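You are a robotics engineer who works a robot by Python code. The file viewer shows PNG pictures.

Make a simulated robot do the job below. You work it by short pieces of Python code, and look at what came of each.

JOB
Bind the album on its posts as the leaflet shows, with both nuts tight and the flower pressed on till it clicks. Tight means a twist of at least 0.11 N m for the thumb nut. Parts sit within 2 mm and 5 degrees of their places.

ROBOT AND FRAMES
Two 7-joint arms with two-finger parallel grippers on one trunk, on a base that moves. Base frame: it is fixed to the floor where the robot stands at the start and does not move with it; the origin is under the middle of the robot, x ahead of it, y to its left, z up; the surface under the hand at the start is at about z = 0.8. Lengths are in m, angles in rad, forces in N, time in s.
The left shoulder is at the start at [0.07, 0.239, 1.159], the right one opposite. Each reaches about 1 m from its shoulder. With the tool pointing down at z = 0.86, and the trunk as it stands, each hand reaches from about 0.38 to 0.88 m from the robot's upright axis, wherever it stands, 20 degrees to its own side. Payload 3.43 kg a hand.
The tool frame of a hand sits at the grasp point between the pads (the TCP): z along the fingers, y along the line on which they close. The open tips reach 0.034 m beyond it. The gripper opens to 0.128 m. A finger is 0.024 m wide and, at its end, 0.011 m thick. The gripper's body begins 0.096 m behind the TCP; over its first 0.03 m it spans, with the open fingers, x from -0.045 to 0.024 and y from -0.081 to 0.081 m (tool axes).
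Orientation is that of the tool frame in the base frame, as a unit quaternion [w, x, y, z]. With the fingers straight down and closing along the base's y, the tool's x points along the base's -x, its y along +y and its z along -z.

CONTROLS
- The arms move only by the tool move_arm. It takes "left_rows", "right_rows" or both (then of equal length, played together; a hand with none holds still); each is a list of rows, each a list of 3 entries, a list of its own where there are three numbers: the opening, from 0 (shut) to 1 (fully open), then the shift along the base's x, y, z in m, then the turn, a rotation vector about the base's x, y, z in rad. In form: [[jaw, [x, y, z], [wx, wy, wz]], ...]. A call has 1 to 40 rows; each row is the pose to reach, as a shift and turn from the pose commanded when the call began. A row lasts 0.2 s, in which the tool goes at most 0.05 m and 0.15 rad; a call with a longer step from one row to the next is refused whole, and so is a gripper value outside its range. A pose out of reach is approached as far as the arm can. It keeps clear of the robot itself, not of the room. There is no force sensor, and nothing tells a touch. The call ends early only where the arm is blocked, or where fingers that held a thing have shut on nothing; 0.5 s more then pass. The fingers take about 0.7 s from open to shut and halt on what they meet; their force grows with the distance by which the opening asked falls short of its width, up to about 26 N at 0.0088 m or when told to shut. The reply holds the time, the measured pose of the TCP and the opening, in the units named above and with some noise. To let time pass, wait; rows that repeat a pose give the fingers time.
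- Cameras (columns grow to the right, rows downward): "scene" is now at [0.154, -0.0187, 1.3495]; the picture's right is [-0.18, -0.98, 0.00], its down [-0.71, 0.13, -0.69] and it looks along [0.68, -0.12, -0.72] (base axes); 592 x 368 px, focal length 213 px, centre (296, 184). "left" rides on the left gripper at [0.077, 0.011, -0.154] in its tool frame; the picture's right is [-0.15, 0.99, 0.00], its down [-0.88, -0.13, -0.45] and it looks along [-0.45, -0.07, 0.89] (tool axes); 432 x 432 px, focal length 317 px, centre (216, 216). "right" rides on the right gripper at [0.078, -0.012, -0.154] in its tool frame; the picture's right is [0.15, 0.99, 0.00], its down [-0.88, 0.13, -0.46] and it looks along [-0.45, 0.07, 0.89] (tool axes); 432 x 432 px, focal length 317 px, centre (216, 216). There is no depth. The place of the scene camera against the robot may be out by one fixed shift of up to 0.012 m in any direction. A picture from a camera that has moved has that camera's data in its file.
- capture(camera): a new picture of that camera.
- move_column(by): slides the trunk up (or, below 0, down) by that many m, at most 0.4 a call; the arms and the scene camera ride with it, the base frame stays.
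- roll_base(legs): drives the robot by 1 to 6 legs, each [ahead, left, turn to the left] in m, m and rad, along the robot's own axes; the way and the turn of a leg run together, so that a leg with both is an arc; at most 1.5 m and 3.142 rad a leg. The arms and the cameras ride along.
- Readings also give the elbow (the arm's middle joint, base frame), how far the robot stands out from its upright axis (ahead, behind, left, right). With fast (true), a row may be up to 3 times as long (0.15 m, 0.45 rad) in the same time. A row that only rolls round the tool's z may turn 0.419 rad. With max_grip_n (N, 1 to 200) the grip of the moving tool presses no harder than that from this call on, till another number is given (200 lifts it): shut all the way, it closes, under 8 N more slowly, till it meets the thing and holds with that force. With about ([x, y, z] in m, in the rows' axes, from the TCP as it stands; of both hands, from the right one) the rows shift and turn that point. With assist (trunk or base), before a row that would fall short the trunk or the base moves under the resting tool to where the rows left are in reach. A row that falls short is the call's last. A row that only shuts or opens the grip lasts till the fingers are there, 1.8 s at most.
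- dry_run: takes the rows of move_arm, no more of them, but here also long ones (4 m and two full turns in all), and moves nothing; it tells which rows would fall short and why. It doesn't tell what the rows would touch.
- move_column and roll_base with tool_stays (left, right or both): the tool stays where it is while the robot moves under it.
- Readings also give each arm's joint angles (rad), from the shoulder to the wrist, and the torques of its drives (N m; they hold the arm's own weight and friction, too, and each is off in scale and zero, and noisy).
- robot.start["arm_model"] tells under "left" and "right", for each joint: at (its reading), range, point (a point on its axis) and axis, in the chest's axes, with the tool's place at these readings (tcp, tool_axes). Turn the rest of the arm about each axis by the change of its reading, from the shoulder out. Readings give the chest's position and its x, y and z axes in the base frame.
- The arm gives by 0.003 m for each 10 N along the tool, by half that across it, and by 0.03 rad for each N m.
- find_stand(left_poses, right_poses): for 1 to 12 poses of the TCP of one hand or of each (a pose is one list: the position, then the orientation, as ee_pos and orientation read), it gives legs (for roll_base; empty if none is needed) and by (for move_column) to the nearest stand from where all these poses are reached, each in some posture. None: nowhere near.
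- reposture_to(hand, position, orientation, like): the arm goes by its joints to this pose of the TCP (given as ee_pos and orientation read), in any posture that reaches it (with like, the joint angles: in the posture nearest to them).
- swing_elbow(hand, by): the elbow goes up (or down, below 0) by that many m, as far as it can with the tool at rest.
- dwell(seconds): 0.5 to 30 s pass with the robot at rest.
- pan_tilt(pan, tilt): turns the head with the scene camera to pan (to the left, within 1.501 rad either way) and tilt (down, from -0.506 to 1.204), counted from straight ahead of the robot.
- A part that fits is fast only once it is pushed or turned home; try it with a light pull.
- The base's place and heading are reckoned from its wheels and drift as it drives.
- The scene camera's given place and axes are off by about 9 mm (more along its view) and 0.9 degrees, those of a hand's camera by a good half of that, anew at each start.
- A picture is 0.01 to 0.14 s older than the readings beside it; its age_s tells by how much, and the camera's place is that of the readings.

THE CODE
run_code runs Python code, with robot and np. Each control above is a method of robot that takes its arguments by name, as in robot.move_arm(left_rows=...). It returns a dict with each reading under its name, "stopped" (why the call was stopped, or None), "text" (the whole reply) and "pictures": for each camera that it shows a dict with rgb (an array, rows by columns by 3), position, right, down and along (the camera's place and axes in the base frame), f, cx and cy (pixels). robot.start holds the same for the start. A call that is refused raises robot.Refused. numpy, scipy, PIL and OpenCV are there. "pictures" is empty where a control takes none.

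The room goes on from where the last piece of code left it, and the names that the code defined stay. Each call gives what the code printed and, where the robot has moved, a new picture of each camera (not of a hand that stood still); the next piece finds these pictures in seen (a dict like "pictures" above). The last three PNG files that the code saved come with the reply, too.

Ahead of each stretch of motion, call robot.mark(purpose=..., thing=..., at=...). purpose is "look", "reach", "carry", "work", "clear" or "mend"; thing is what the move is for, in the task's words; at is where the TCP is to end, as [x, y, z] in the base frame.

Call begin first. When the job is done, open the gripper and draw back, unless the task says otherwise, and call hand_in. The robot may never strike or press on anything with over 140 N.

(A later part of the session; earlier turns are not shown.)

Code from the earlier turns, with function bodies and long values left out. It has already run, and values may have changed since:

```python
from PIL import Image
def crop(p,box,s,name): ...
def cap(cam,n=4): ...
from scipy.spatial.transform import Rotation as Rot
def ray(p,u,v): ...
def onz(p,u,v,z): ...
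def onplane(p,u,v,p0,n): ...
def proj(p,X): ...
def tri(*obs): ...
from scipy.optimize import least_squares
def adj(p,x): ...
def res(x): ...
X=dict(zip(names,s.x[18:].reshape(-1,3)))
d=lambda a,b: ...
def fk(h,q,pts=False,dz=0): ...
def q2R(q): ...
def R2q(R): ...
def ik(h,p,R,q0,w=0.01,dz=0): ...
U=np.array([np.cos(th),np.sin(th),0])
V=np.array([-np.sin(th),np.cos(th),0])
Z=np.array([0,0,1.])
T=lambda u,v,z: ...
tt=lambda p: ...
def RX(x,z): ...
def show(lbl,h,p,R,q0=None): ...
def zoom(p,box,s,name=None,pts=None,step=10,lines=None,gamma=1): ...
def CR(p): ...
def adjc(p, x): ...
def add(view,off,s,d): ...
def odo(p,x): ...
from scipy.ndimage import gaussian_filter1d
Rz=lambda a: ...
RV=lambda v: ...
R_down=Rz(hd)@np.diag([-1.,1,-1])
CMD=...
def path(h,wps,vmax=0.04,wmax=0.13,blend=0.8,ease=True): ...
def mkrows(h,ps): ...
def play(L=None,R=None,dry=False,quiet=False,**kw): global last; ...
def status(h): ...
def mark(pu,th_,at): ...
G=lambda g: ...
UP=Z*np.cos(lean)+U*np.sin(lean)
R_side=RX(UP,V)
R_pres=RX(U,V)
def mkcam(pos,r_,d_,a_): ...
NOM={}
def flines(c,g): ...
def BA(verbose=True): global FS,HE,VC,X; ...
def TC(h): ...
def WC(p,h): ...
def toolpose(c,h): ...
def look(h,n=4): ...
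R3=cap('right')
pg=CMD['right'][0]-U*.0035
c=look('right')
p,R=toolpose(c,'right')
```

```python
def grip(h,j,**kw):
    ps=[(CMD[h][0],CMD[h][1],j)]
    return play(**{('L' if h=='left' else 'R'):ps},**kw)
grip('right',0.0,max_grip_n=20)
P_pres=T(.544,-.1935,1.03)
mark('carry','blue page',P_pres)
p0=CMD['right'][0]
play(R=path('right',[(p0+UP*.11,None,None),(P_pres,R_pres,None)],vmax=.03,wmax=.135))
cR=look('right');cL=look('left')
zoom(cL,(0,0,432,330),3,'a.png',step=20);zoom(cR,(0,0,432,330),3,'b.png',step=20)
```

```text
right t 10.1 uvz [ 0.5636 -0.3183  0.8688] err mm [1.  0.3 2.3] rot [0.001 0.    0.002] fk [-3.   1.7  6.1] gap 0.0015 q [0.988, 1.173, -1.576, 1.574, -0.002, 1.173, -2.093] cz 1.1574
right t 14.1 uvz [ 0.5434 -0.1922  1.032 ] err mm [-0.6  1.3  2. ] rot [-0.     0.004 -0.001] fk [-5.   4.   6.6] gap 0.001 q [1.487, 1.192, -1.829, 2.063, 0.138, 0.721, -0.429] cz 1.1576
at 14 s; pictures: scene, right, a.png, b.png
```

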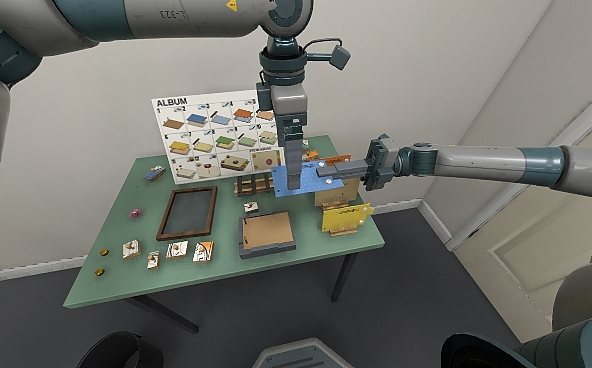

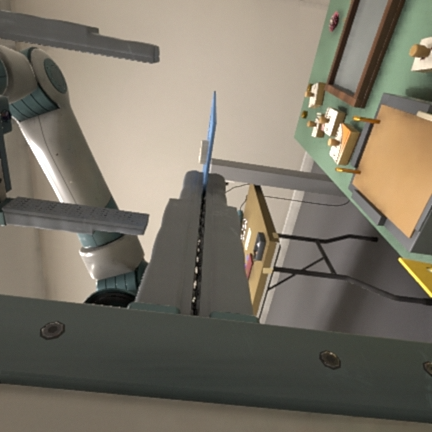

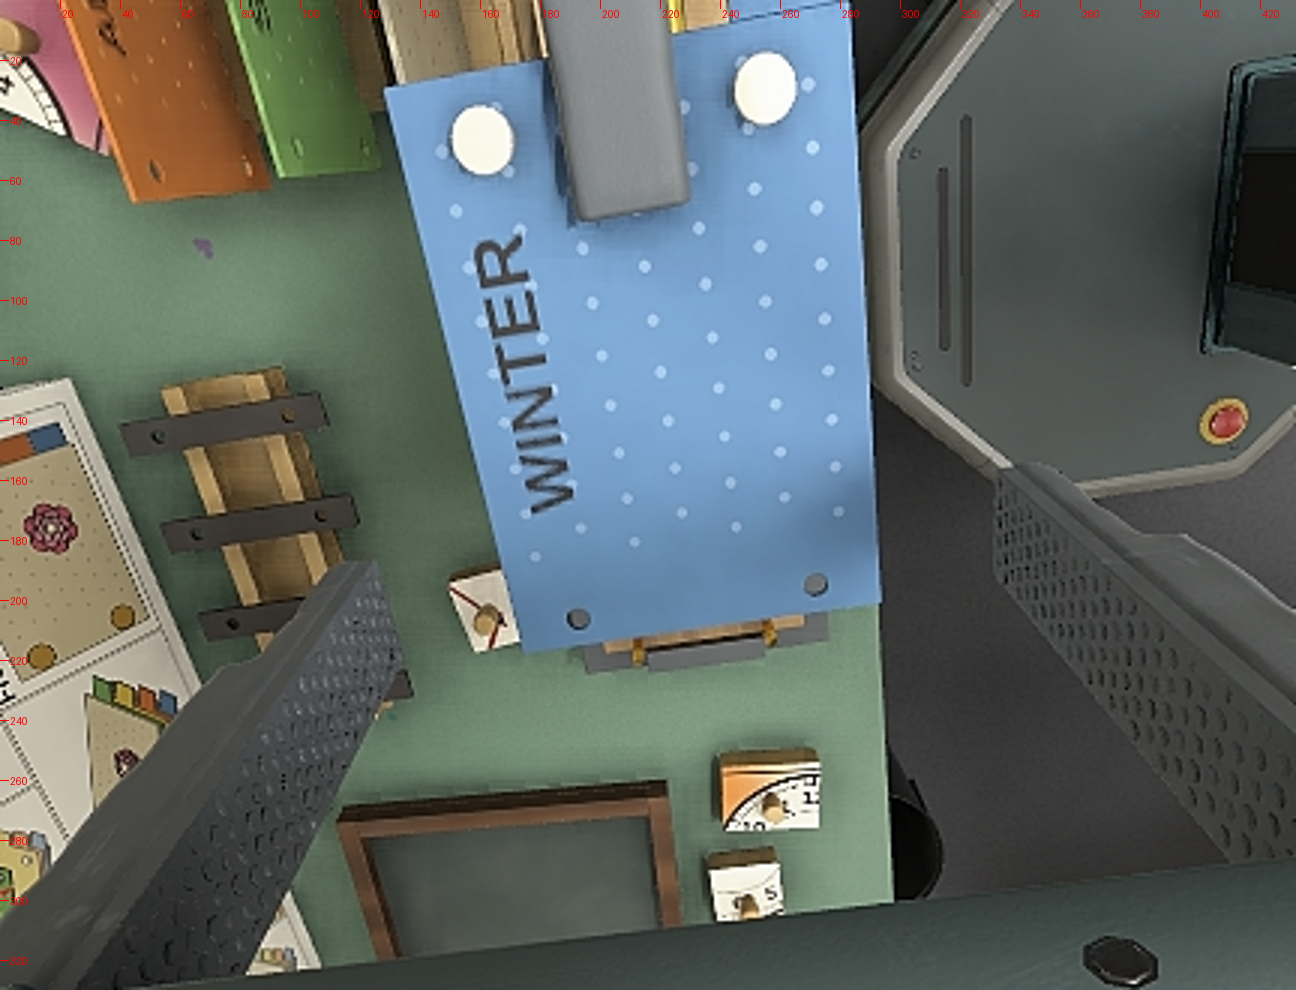

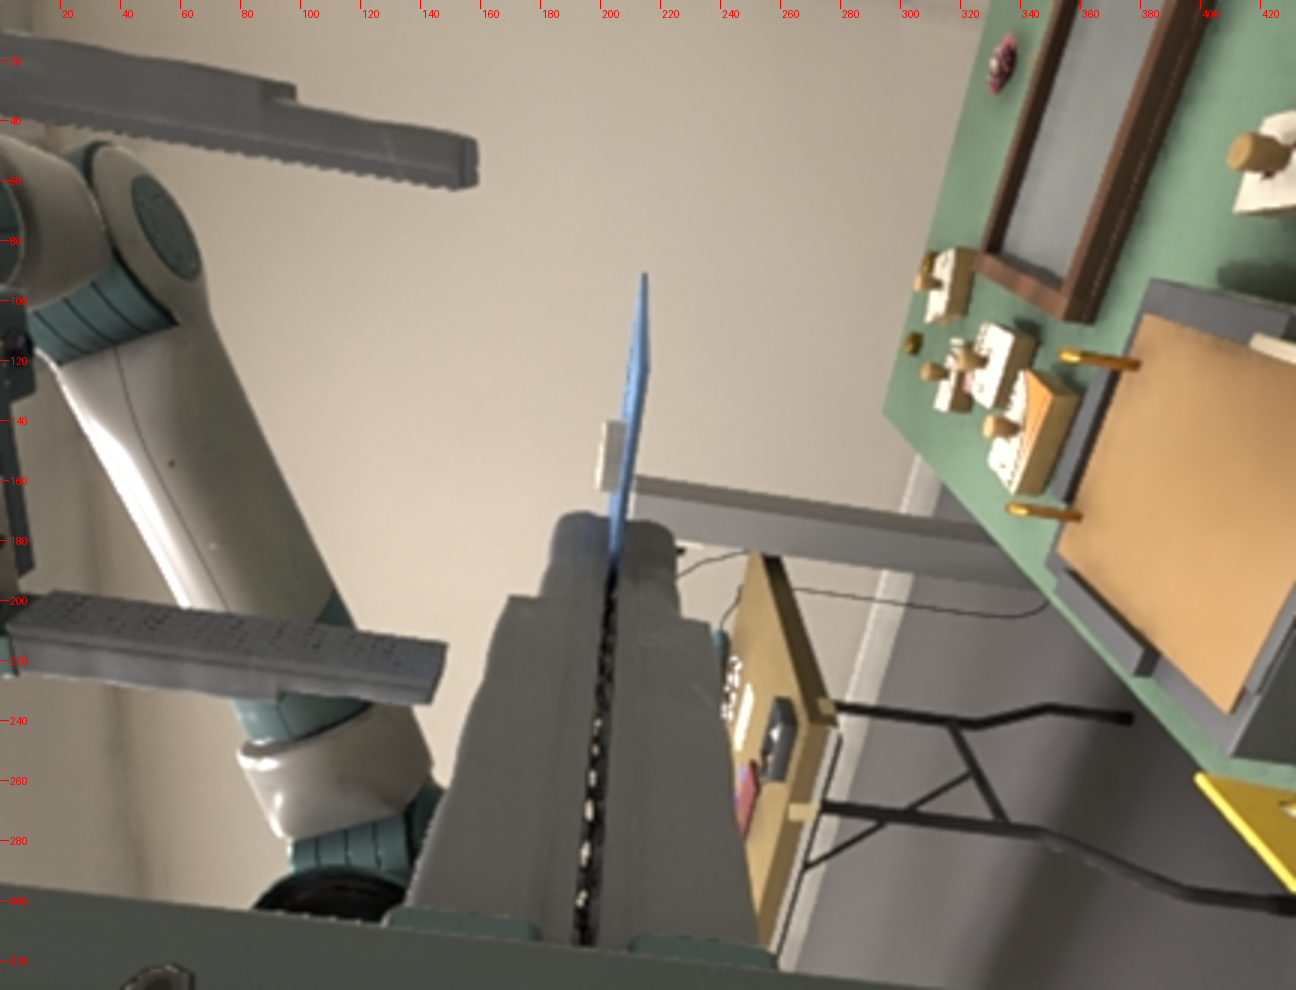

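```python
from scipy.ndimage import map_coordinates
tL=TC('left');tR=TC('right')
def edgefind(img,pts,nrm,w=3.0):
    s=np.arange(-w-1.5,w+1.51,0.1);out=[];st=[]
    for p,n in zip(pts,nrm):
        t=np.array([-n[1],n[0]]);pr=0
        for o in(-.5,0,.5):
            xy=p[None]+s[:,None]*n[None]+o*t
            pr=pr+np.stack([map_coordinates(img[...,k],[xy[:,1]-.5,xy[:,0]-.5],order=1,mode='nearest') for k in range(3)],1)/3
        g=np.linalg.norm(gaussian_filter1d(pr,5,axis=0,order=1,mode='nearest'),axis=1)*10
        g[np.abs(s)>w]=0;i=np.argmax(g);out.append(p+s[i]*n);st.append(g[i] if abs(s[i])<w-.15 else 0)
    return np.array(out),np.array(st)
def seg(a,b,n):
    a=np.array(a,float);b=np.array(b,float);t=np.linspace(0,1,n)[:,None];return a+(b-a)*t,np.tile((b-a)/np.linalg.norm(b-a),(n,1))
def circ(c,r,n,a0=0,a1=2*np.pi):
    a=np.linspace(a0,a1,n,endpoint=(a1-a0<6));return np.array(c)+r*np.c_[np.cos(a),np.sin(a),0*a],np.c_[-np.sin(a),np.cos(a),0*a]
def fitmodel(cam,img,model,x0,sig,ws=(5,3,2,1.5),mask=None,minst=4):
    img=img.astype(float);x=np.array(x0,float);x0=x.copy();sig=np.array(sig,float)
    for w in ws:
        P_,T_=model(x);uv=proj(cam,P_);t=proj(cam,P_+1e-4*T_)-uv;t/=np.linalg.norm(t,axis=1)[:,None];n=np.c_[-t[:,1],t[:,0]]
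        e,st=edgefind(img,uv,n,w)
        ok=(st>minst)&(uv.min(1)>2)&(uv[:,0]<img.shape[1]-2)&(uv[:,1]<img.shape[0]-2)
        if mask is not None: ok&=mask(uv)
        f=lambda y:np.r_[(lambda d:d/(1+(d/1.5)**2)**.3)(((proj(cam,model(x0+y*sig)[0])-e)*n).sum(1)[ok]/.25),y]
        s=least_squares(f,(x-x0)/sig);x=x0+s.x*sig
    d=((proj(cam,model(x)[0])-e)*n).sum(1)[ok]
    return x,np.sqrt(np.diag(np.linalg.inv(s.jac.T@s.jac)))*sig,dict(e=e[ok],uv=proj(cam,model(x)[0]),med=np.median(np.abs(d)),n=ok.sum())
def cat(*a): return np.concatenate([x[0] for x in a]),np.concatenate([x[1] for x in a])
def posed(x,PT):
    R=RV(x[3:6]);return PT[0]@R.T+x[:3],PT[1]@R.T
def sheetmodel(x):
    W,Ls,e,hs,hr=x[6:11]
    return posed(x,cat(seg([-e+.002,-W/2,0],[Ls-e-.002,-W/2,0],50),seg([-e+.002,W/2,0],[Ls-e-.002,W/2,0],50),seg([-e,-W/2+.002,0],[-e,W/2-.002,0],36),seg([Ls-e,-W/2+.002,0],[Ls-e,W/2-.002,0],30),circ([0,hs/2,0],hr,20),circ([0,-hs/2,0],hr,20)))
for q in[(385,88),(524,653),(880,602),(578,618),(815,584)]: print(onz(tL,q[0]/3,q[1]/3,.0787))
x,sd,inf=fitmodel(tL,cL['rgb'],sheetmodel,[-.024,-.001,.0787,0,0,0,.097,.1355,.011,.064,.003],[.01,.01,1e-5,.05,.05,.05,.003,.003,.003,.003,.001],ws=(7,4,2,1.5))
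print(x,sd,inf['med'],inf['n']);zoom(cL,(110,0,320,230),5,'a.png',pts=inf['e'])
for q in[(478,185),(447,644),(432,704)]: print(onz(tR,q[0]/3,q[1]/3,.103+(.012 if q[0]>440 else -.012)))
```

```text
[ 0.0995 -0.0487  0.0787]
[-0.0364 -0.0485  0.0787]
[-0.0362  0.0488  0.0787]
[-0.0283 -0.0318  0.0787]
[-0.0283  0.032   0.0787]
[-0.0287  0.0003  0.0787  0.0027  0.0077 -0.0014  0.0979  0.1395  0.0114  0.064   0.0033] [0.0001 0.     0.     0.003  0.0024 0.0004 0.0001 0.0001 0.0001 0.0001 0.    ] 0.10868504169435508 183
[ 0.0649 -0.0447  0.115 ]
[-0.0665 -0.0453  0.115 ]
[-0.0742 -0.0449  0.091 ]
at 14 s; pictures: a.png
```

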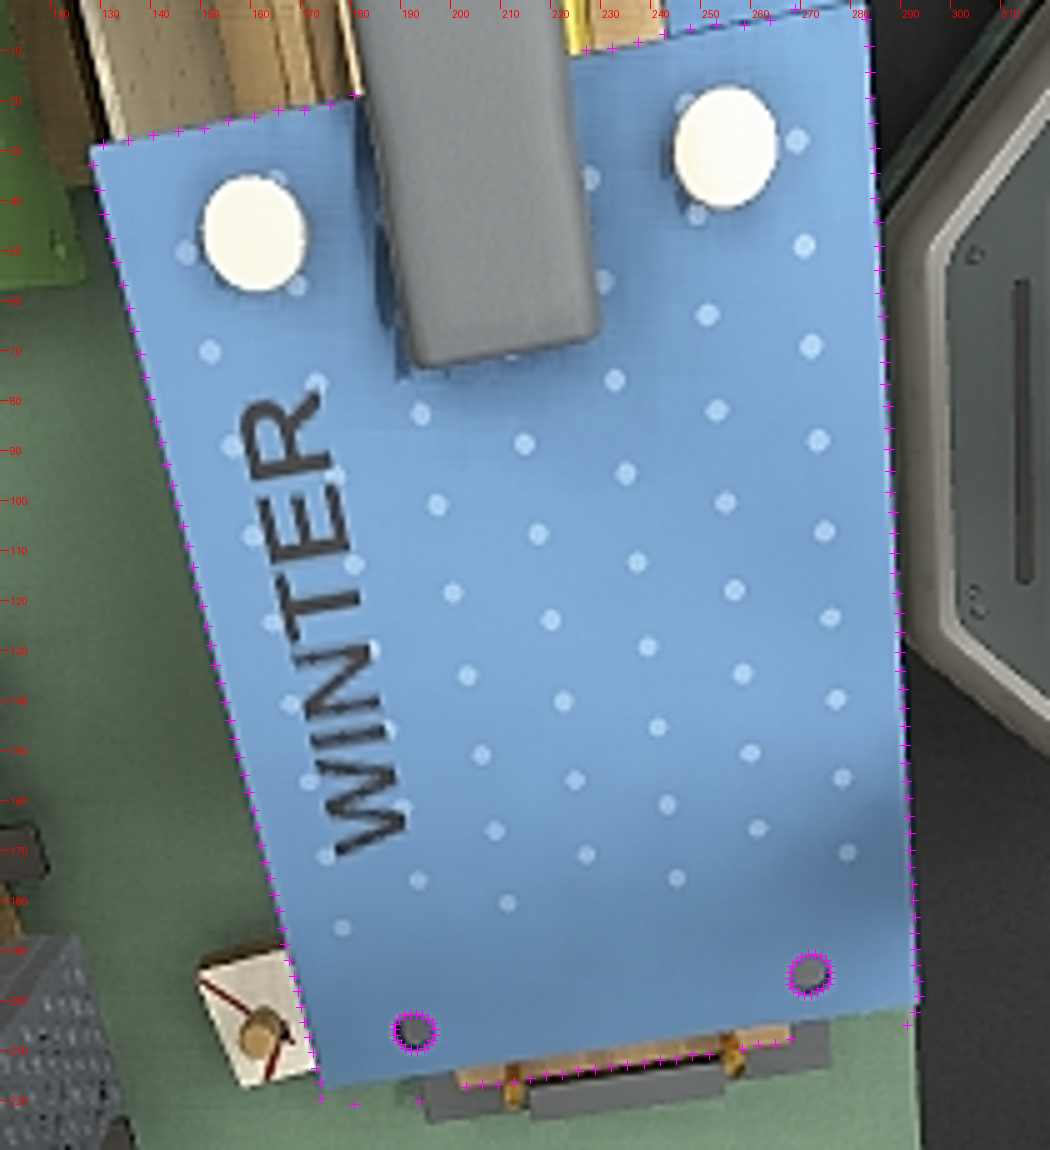

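```python
x,sd,inf=fitmodel(tL,cL['rgb'],sheetmodel,[-.0283,0,.078,0,0,0,.097,.1355,.008,.064,.0032],[.01,.01,1e-5,.05,.05,.05,.003,.003,.003,.003,.001],ws=(2,1.5))
print(x,sd,inf['med'],inf['n'])
P_take=T(.544,-.09,1.06);P_wait=T(.544,-.09,1.11)
mark('reach','blue page',P_take)
play(L=path('left',[(P_take,None,G(.108))],vmax=.02))
cR=look('right');cL=look('left')
x[2]-=.05
x,sd,inf=fitmodel(tL,cL['rgb'],sheetmodel,x,[.01,.01,.01,.05,.05,.05,1e-5,1e-5,1e-5,1e-5,.001],ws=(6,4,2,1.5))
print(x,sd,inf['med'],inf['n']);zoom(cL,(80,0,350,280),4,'a.png',pts=inf['e']);zoom(cR,(130,30,280,260),5,'b.png')
```

```text
[-0.0284  0.0003  0.078   0.0003  0.0084 -0.0015  0.0975  0.1356  0.0079  0.0639  0.0033] [0.0001 0.     0.     0.0025 0.0024 0.0004 0.0001 0.0001 0.0001 0.0001 0.    ] 0.10294459935203776 196
left t 15.5 uvz [ 0.5414 -0.0905  1.0603] err mm [-2.6 -0.5  0.3] rot [-0.003  0.005 -0.003] fk [-6.9  2.4  1.6] gap 0.1096 q [1.967, 0.176, -1.653, 1.838, -1.194, 1.459, 0.056] cz 1.1598
[-0.0279 -0.0012  0.0267 -0.0006  0.0047  0.0002  0.0975  0.1356  0.0079  0.0639  0.003 ] [0.     0.     0.0001 0.002  0.0012 0.0004 0.     0.     0.     0.     0.    ] 0.12567506716494575 182
at 15 s; pictures: scene, left, a.png, b.png
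```

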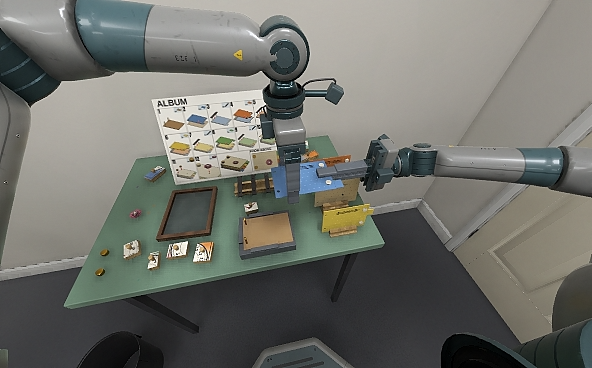

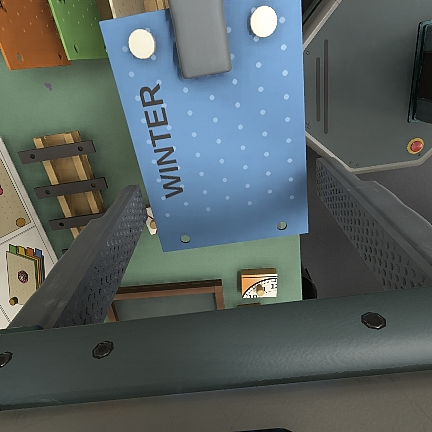

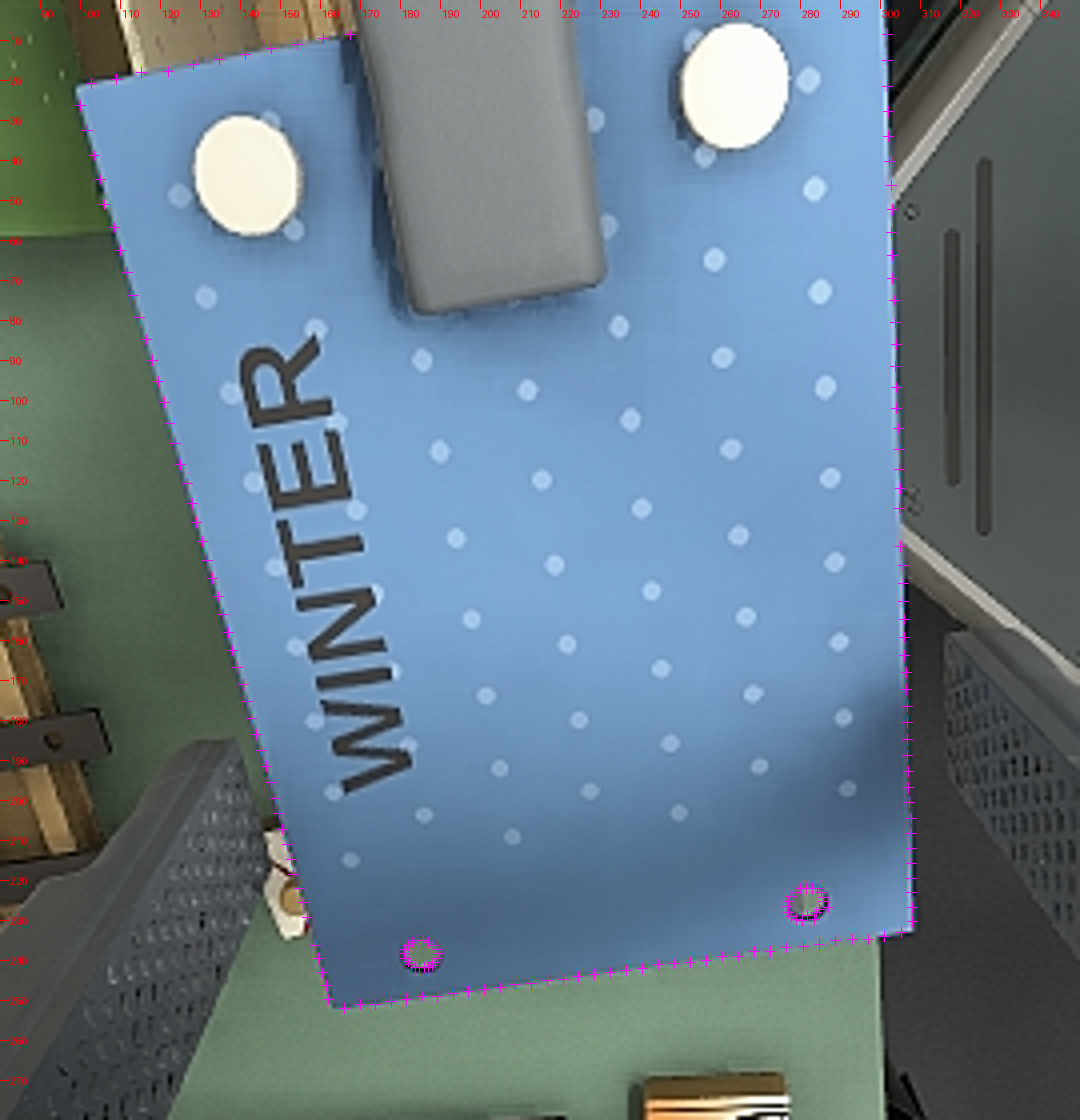

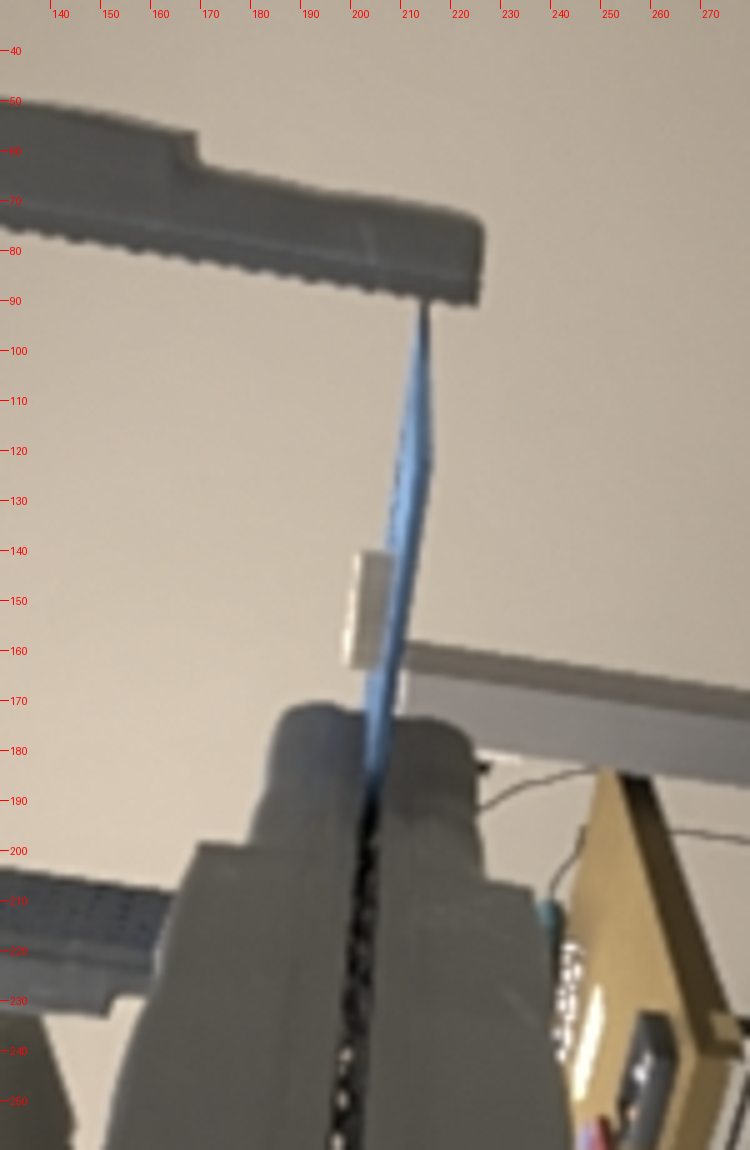

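```python
SH=x[6:11].copy()
grip('left',0.0,max_grip_n=10)
mark('clear','blue page',CMD['right'][0])
grip('right',G(.022))
cR=look('right');cL=look('left')
x,sd,inf=fitmodel(tL,cL['rgb'],sheetmodel,x,[.01,.01,.01,.05,.05,.05,1e-5,1e-5,1e-5,1e-5,.001],ws=(6,4,2,1.5))
print(x,sd,inf['med'],inf['n']);zoom(cL,(80,0,350,280),4,'a.png',pts=inf['e']);zoom(cR,(130,30,280,260),5,'b.png');status('left')
```

```text
left t 16.6 uvz [ 0.5411 -0.0905  1.0604] err mm [-2.9 -0.5  0.4] rot [ 0.    -0.003  0.   ] fk [-6.7  2.3  1.3] gap 0.0975 q [1.969, 0.175, -1.655, 1.841, -1.199, 1.457, 0.063] cz 1.1598
right t 17.4 uvz [ 0.5433 -0.1932  1.0323] err mm [-0.7  0.3  2.3] rot [ 0.001  0.006 -0.003] fk [-5.3  3.1  4.8] gap 0.0219 q [1.482, 1.194, -1.829, 2.063, 0.14, 0.721, -0.436] cz 1.1598
[-0.028   0.0002  0.0265 -0.0069  0.0035 -0.0039  0.0975  0.1356  0.0079  0.0639  0.0028] [0.     0.     0.0001 0.002  0.0013 0.0004 0.     0.     0.     0.     0.    ] 0.1965927843142917 182
left t 17.4 uvz [ 0.5411 -0.0902  1.0592] err mm [-2.9 -0.2 -0.8] rot [ 0.001  0.002 -0.004] fk [-7.3  2.3  1.9] gap 0.0974 q [1.969, 0.175, -1.653, 1.841, -1.197, 1.459, 0.061] cz 1.1598
at 17 s; pictures: scene, right, left, a.png, b.png
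```

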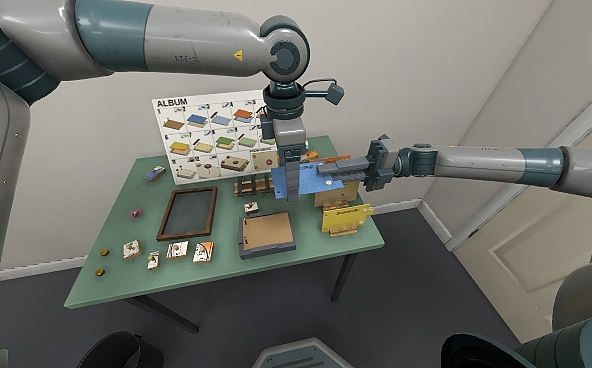

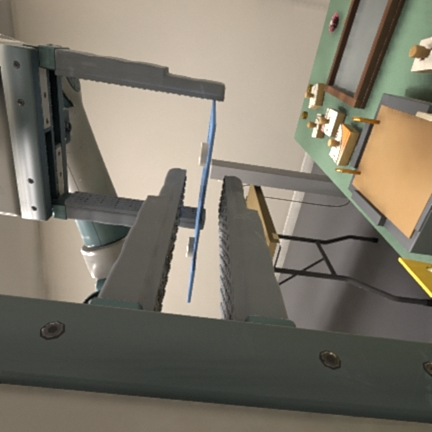

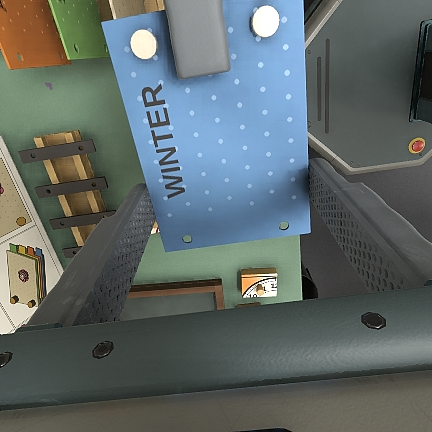

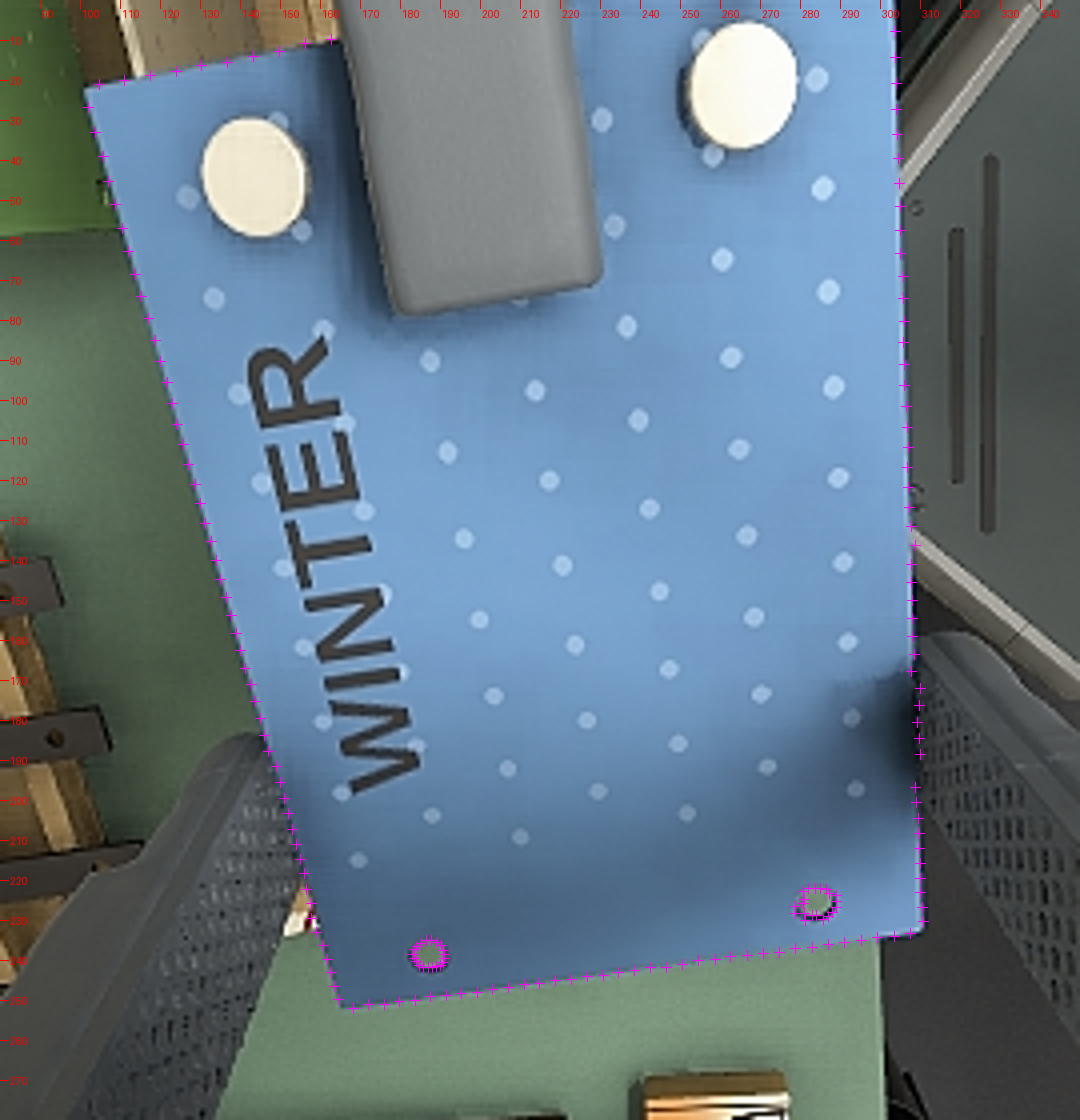

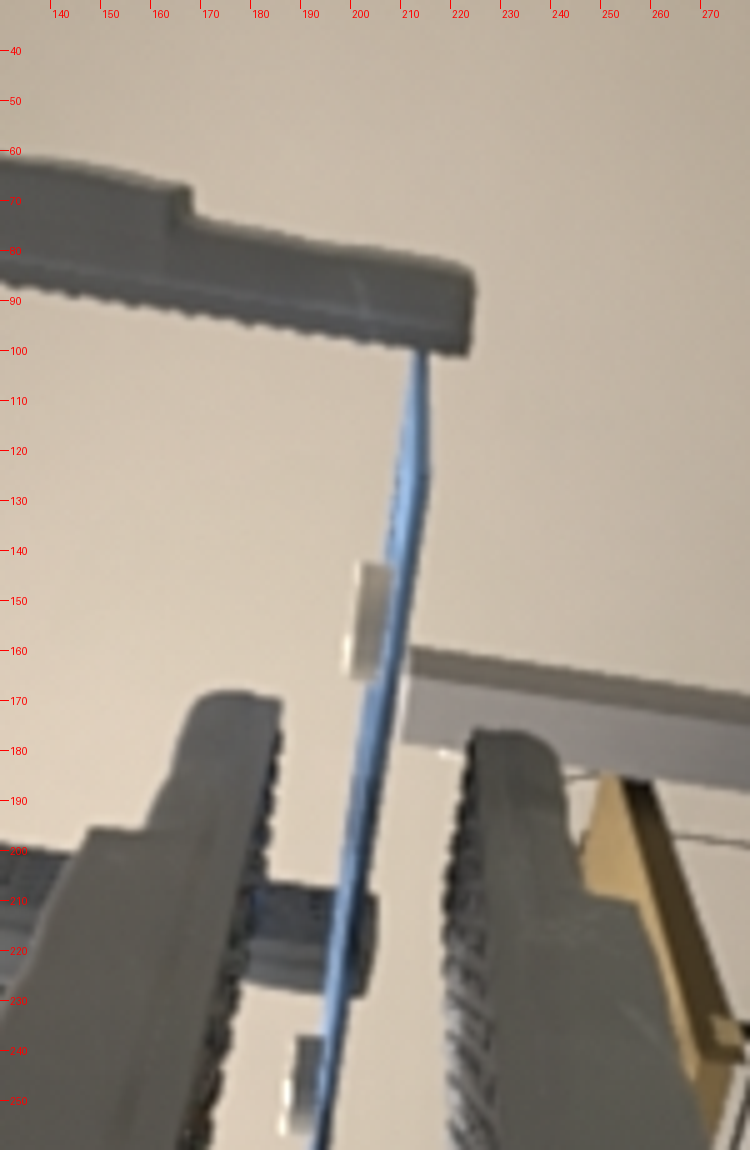

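```python
XS=x.copy()
def right_to_pre(u,z):
    p0=CMD['right'][0]
    return path('right',[(p0-V*.06,None,None),(T(.544+(u-.544)*.8,-.40,1.005),R_side,None),(T(u,-.385,z),None,None)],vmax=.04,wmax=.14)
pr=right_to_pre(.6896,.897)
p0=CMD['left'][0];PA=T(.5465,-.006,.900)
pl=path('left',[(p0+V*.04,None,None),(PA+Z*.05-V*.005,None,None),(PA,None,None)],vmax=.02)
print(len(pl),len(pr))
mark('carry','blue page',PA)
play(pl,pr)
cA=look('left');cR=look('right');pA,RA=toolpose(cA,'left');print(tt(pA))
x,sd,inf=fitmodel(tL,cA['rgb'],sheetmodel,XS,[.01,.01,.01,.05,.05,.05,1e-5,1e-5,1e-5,1e-5,.001],ws=(3,2,1.5))
print(x,inf['med'],inf['n']);zoom(cA,(130,180,350,300),6,'a.png',pts=[proj(cA,X[n]) for n in['postFtop','postNtop','bcFL','bcNL']]);zoom(cA,(0,0,432,340),3,'b.png',step=20)
```

```text
12 17
left t 21.3 uvz [ 0.5434 -0.0065  0.8996] err mm [-3.1 -0.5 -0.4] rot [ 0.     0.    -0.003] fk [-6.6  1.9  2.6] gap 0.0974 q [1.749, 0.347, -1.843, 2.047, -1.518, 1.307, 0.103] cz 1.1573
right t 21.3 uvz [ 0.6877 -0.3884  0.8986] err mm [-1.9 -3.4  1.6] rot [0.005 0.001 0.001] fk [-4.4 -1.1  6.2] gap 0.0219 q [1.136, 0.944, -1.566, 0.977, -0.002, 1.546, -1.936] cz 1.1573
[ 0.5441 -0.0053  0.9   ]
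[-0.0282  0.0002  0.0268 -0.0032  0.0059 -0.0036  0.0976  0.1356  0.0079  0.0639  0.0031] 0.12163924180066792 187
at 21 s; pictures: scene, right, left, a.png, b.png
```

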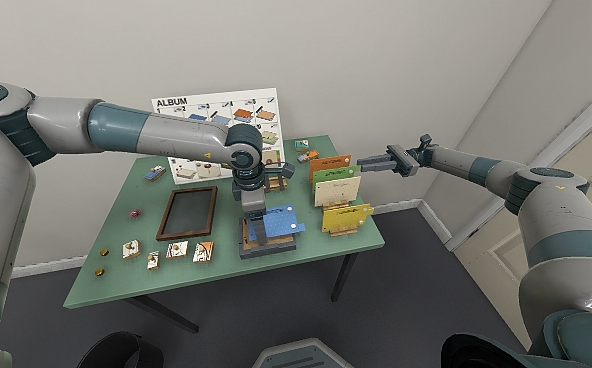

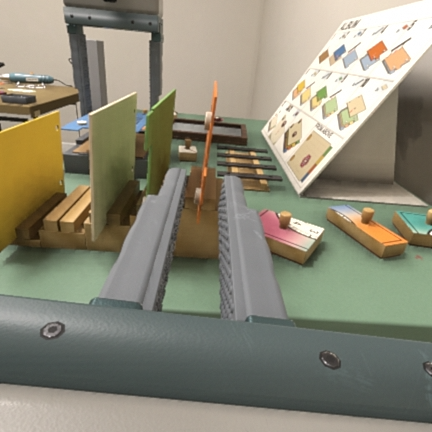

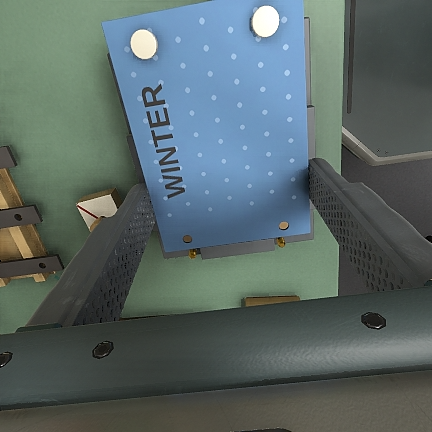

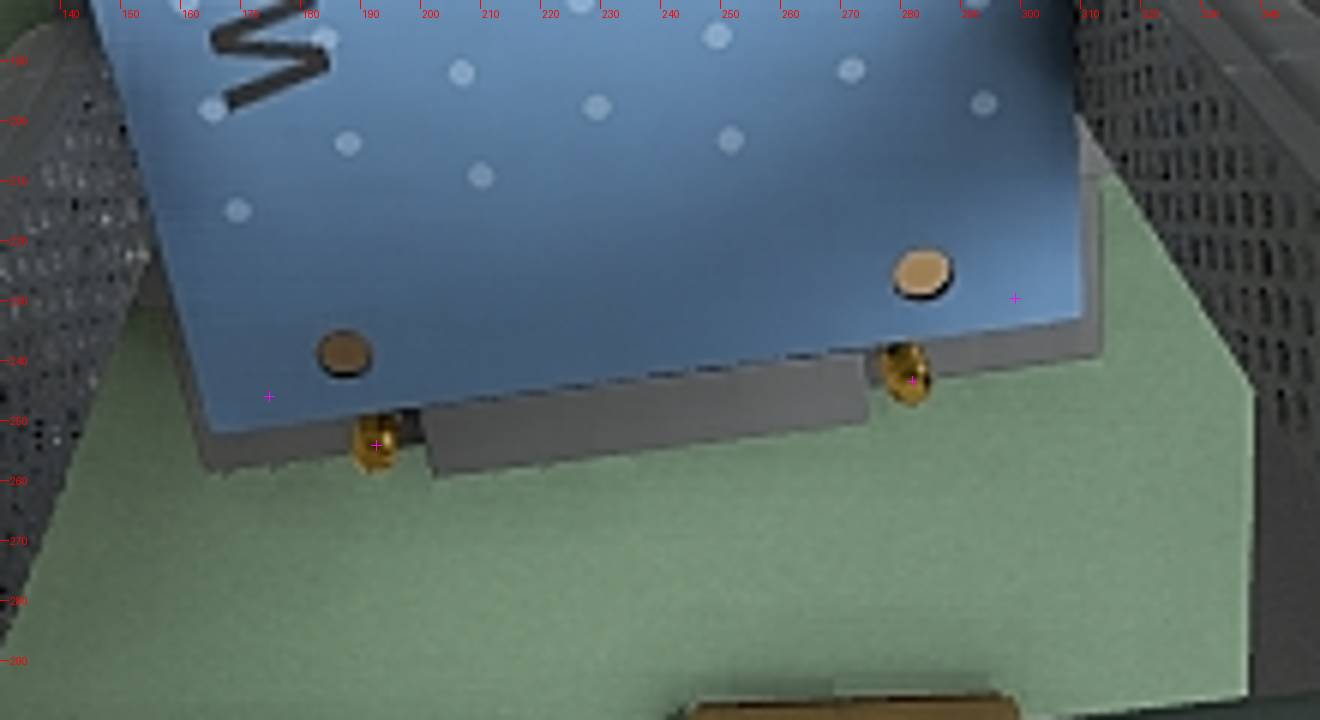

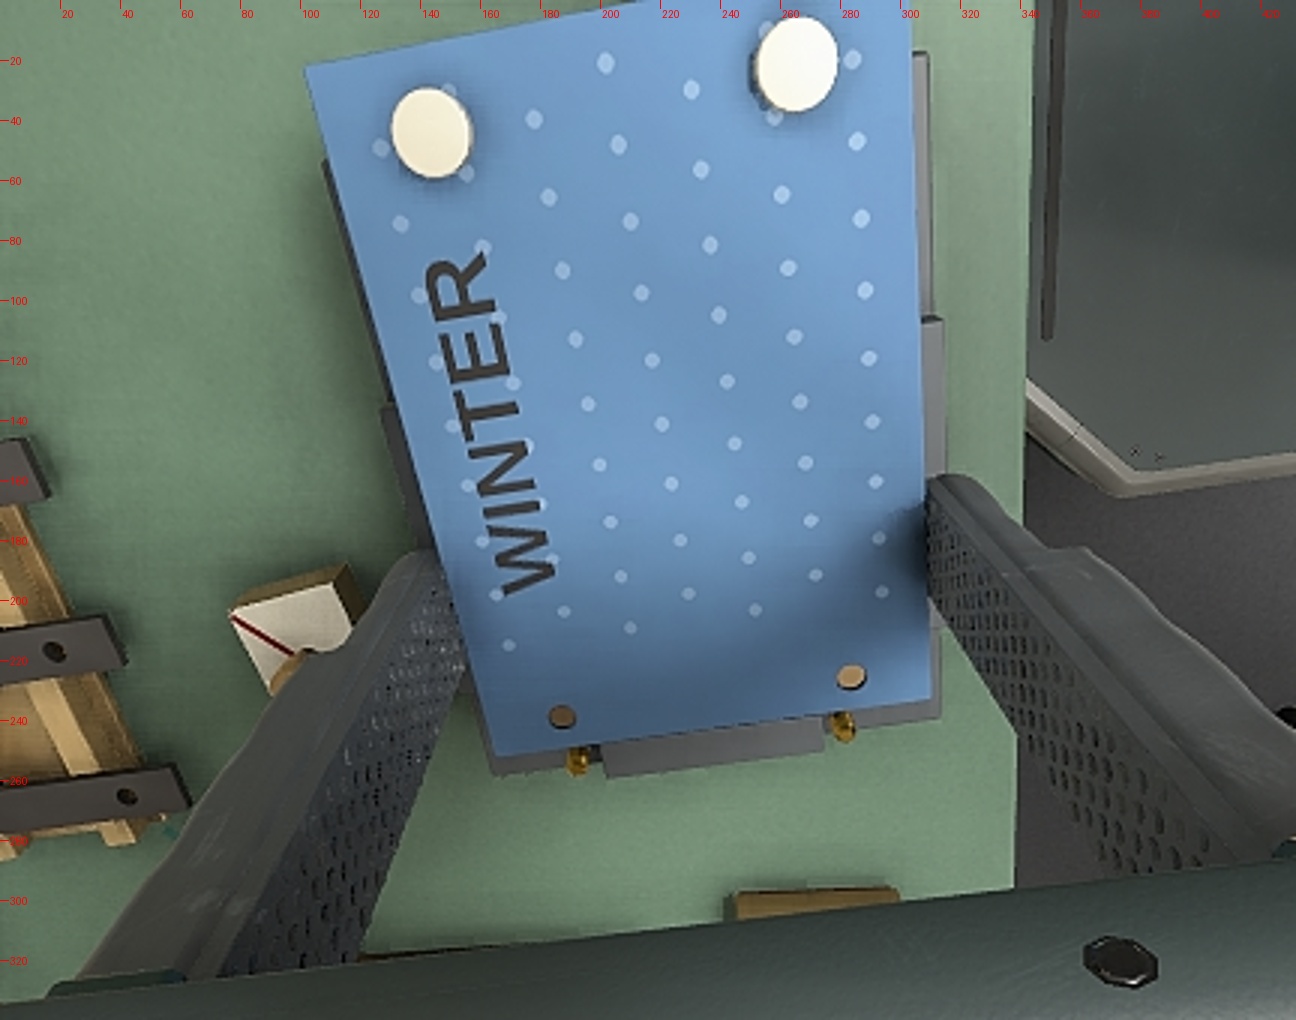

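```python
print('fence',tt(tri((cA,202.3,259.4),(VC['L2'],649/3,671/3),(VC['L1'],187,132.8))[0]),tt(tri((cA,274.8,250.2),(VC['L2'],255,219),(VC['L1'],177.4,87.4))[0]))
print('jig',tt(tri((cA,164.3,258.6),(VC['L2'],586/3,673/3),(VC['L1'],192.2,153.8))[0]),tt(tri((cA,313.6,239),(VC['L2'],826/3,641/3),(VC['L1'],174.4,58.4))[0]))
print('nfence',tt(tri((cA,314.5,106.8),(VC['L2'],815/3,442/3),(VC['L1'],92.4,74))[0]))
im=Image.new('RGB',(1400,700));im.paste(zoom(cA,(175,228,210,263),20,step=5,gamma=.7),(0,0));im.paste(zoom(cA,(265,216,300,251),20,step=5,gamma=.7),(700,0));im.save('a.png')
zoom(R3,(165,100,225,140),20,'b.png',step=5)
zoom(cR,(50,95,160,180),10,'c.png')
```

```text
fence [0.5744 0.0625 0.8388] [0.5154 0.0624 0.8405]
jig [0.6074 0.0628 0.83  ] [0.4822 0.0645 0.8286]
nfence [ 0.4817 -0.042   0.8377]
at 21 s; pictures: a.png, b.png, c.png
```

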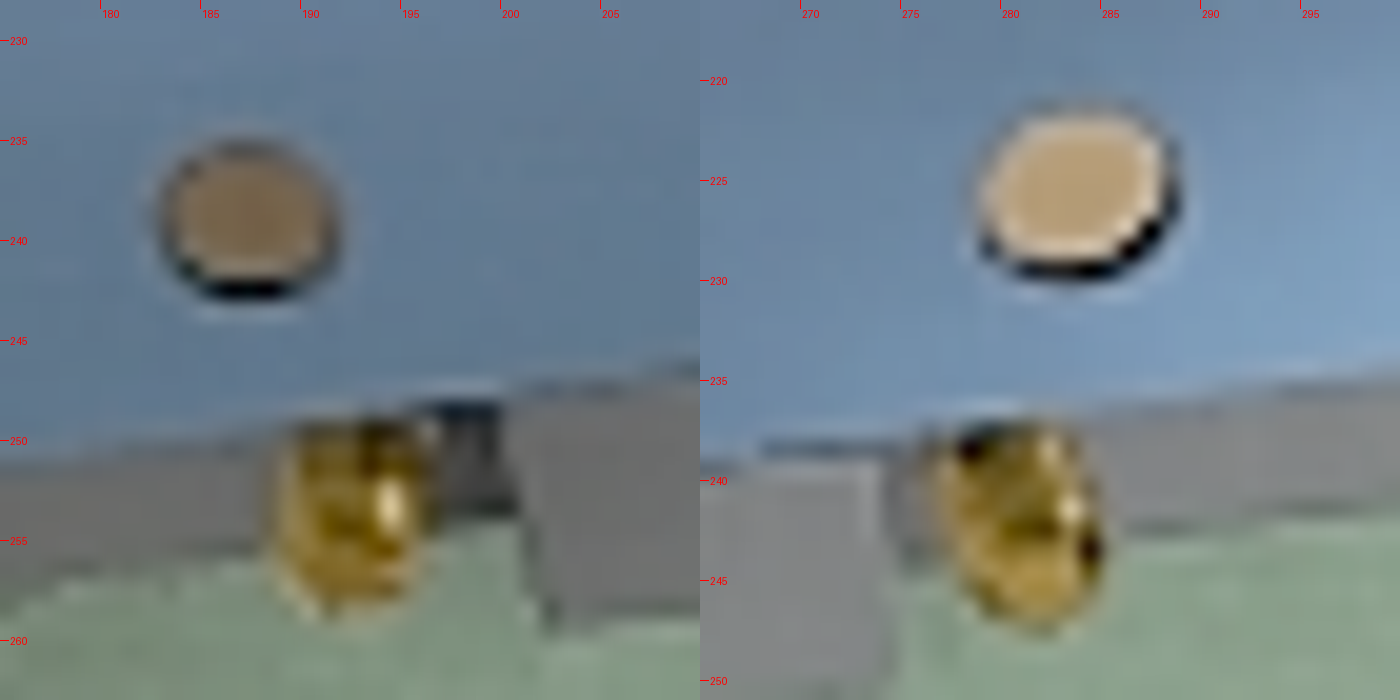

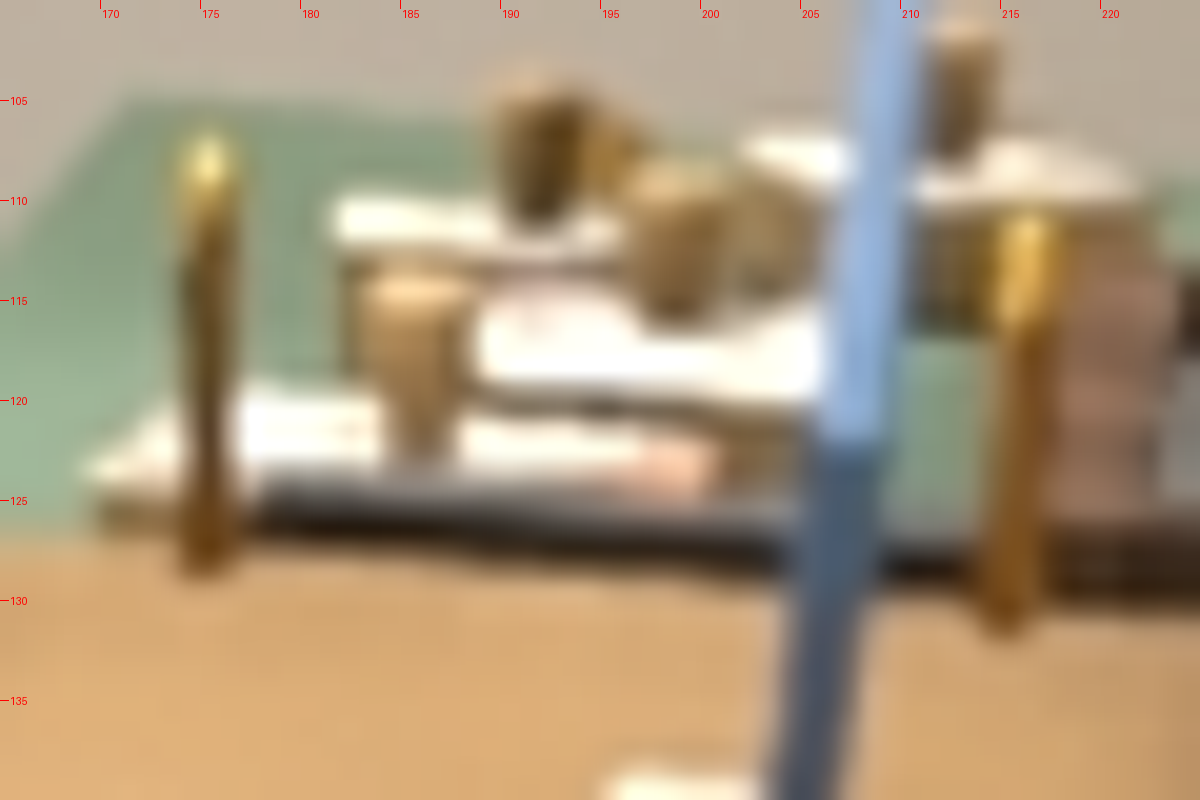

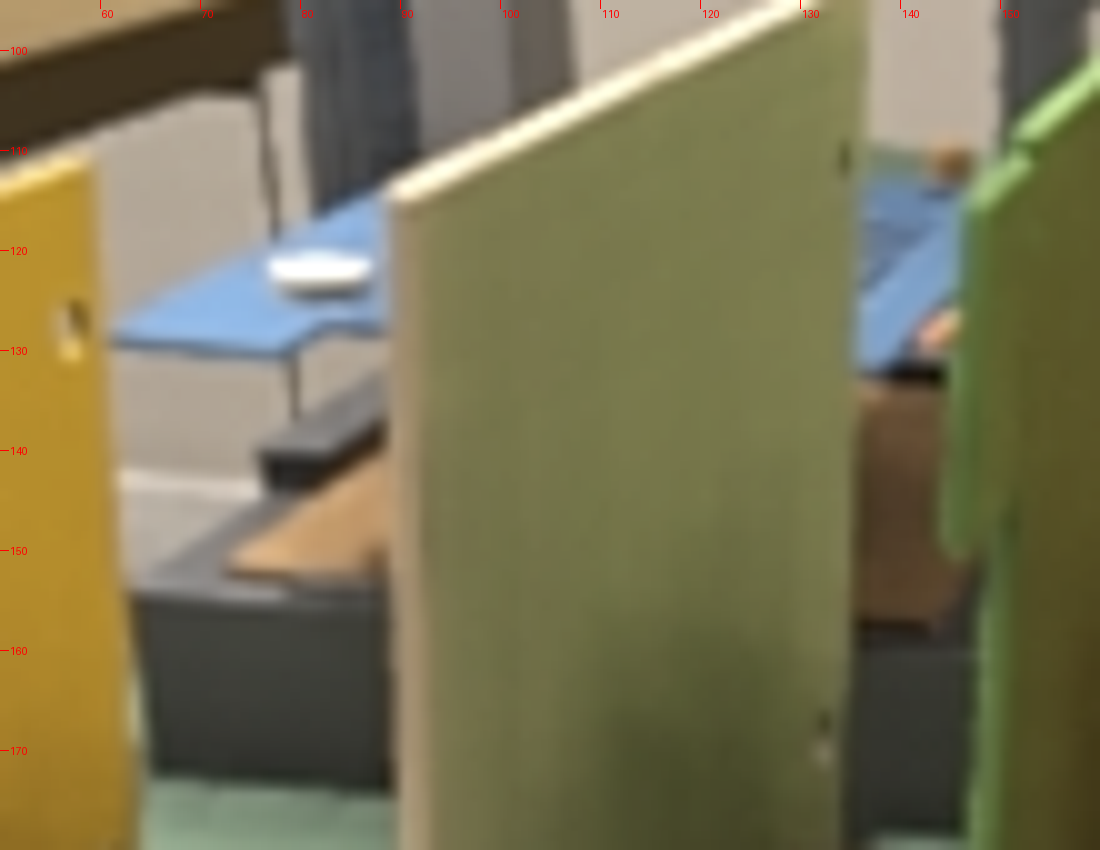

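```python
from matplotlib.path import Path as MP
```

```text
Traceback (most recent call last):
  File "code25", line 2, in <module>
    from matplotlib.path import Path as MP
ModuleNotFoundError: No module named 'matplotlib'
at 21 s; pictures: none, as the robot has not moved
```

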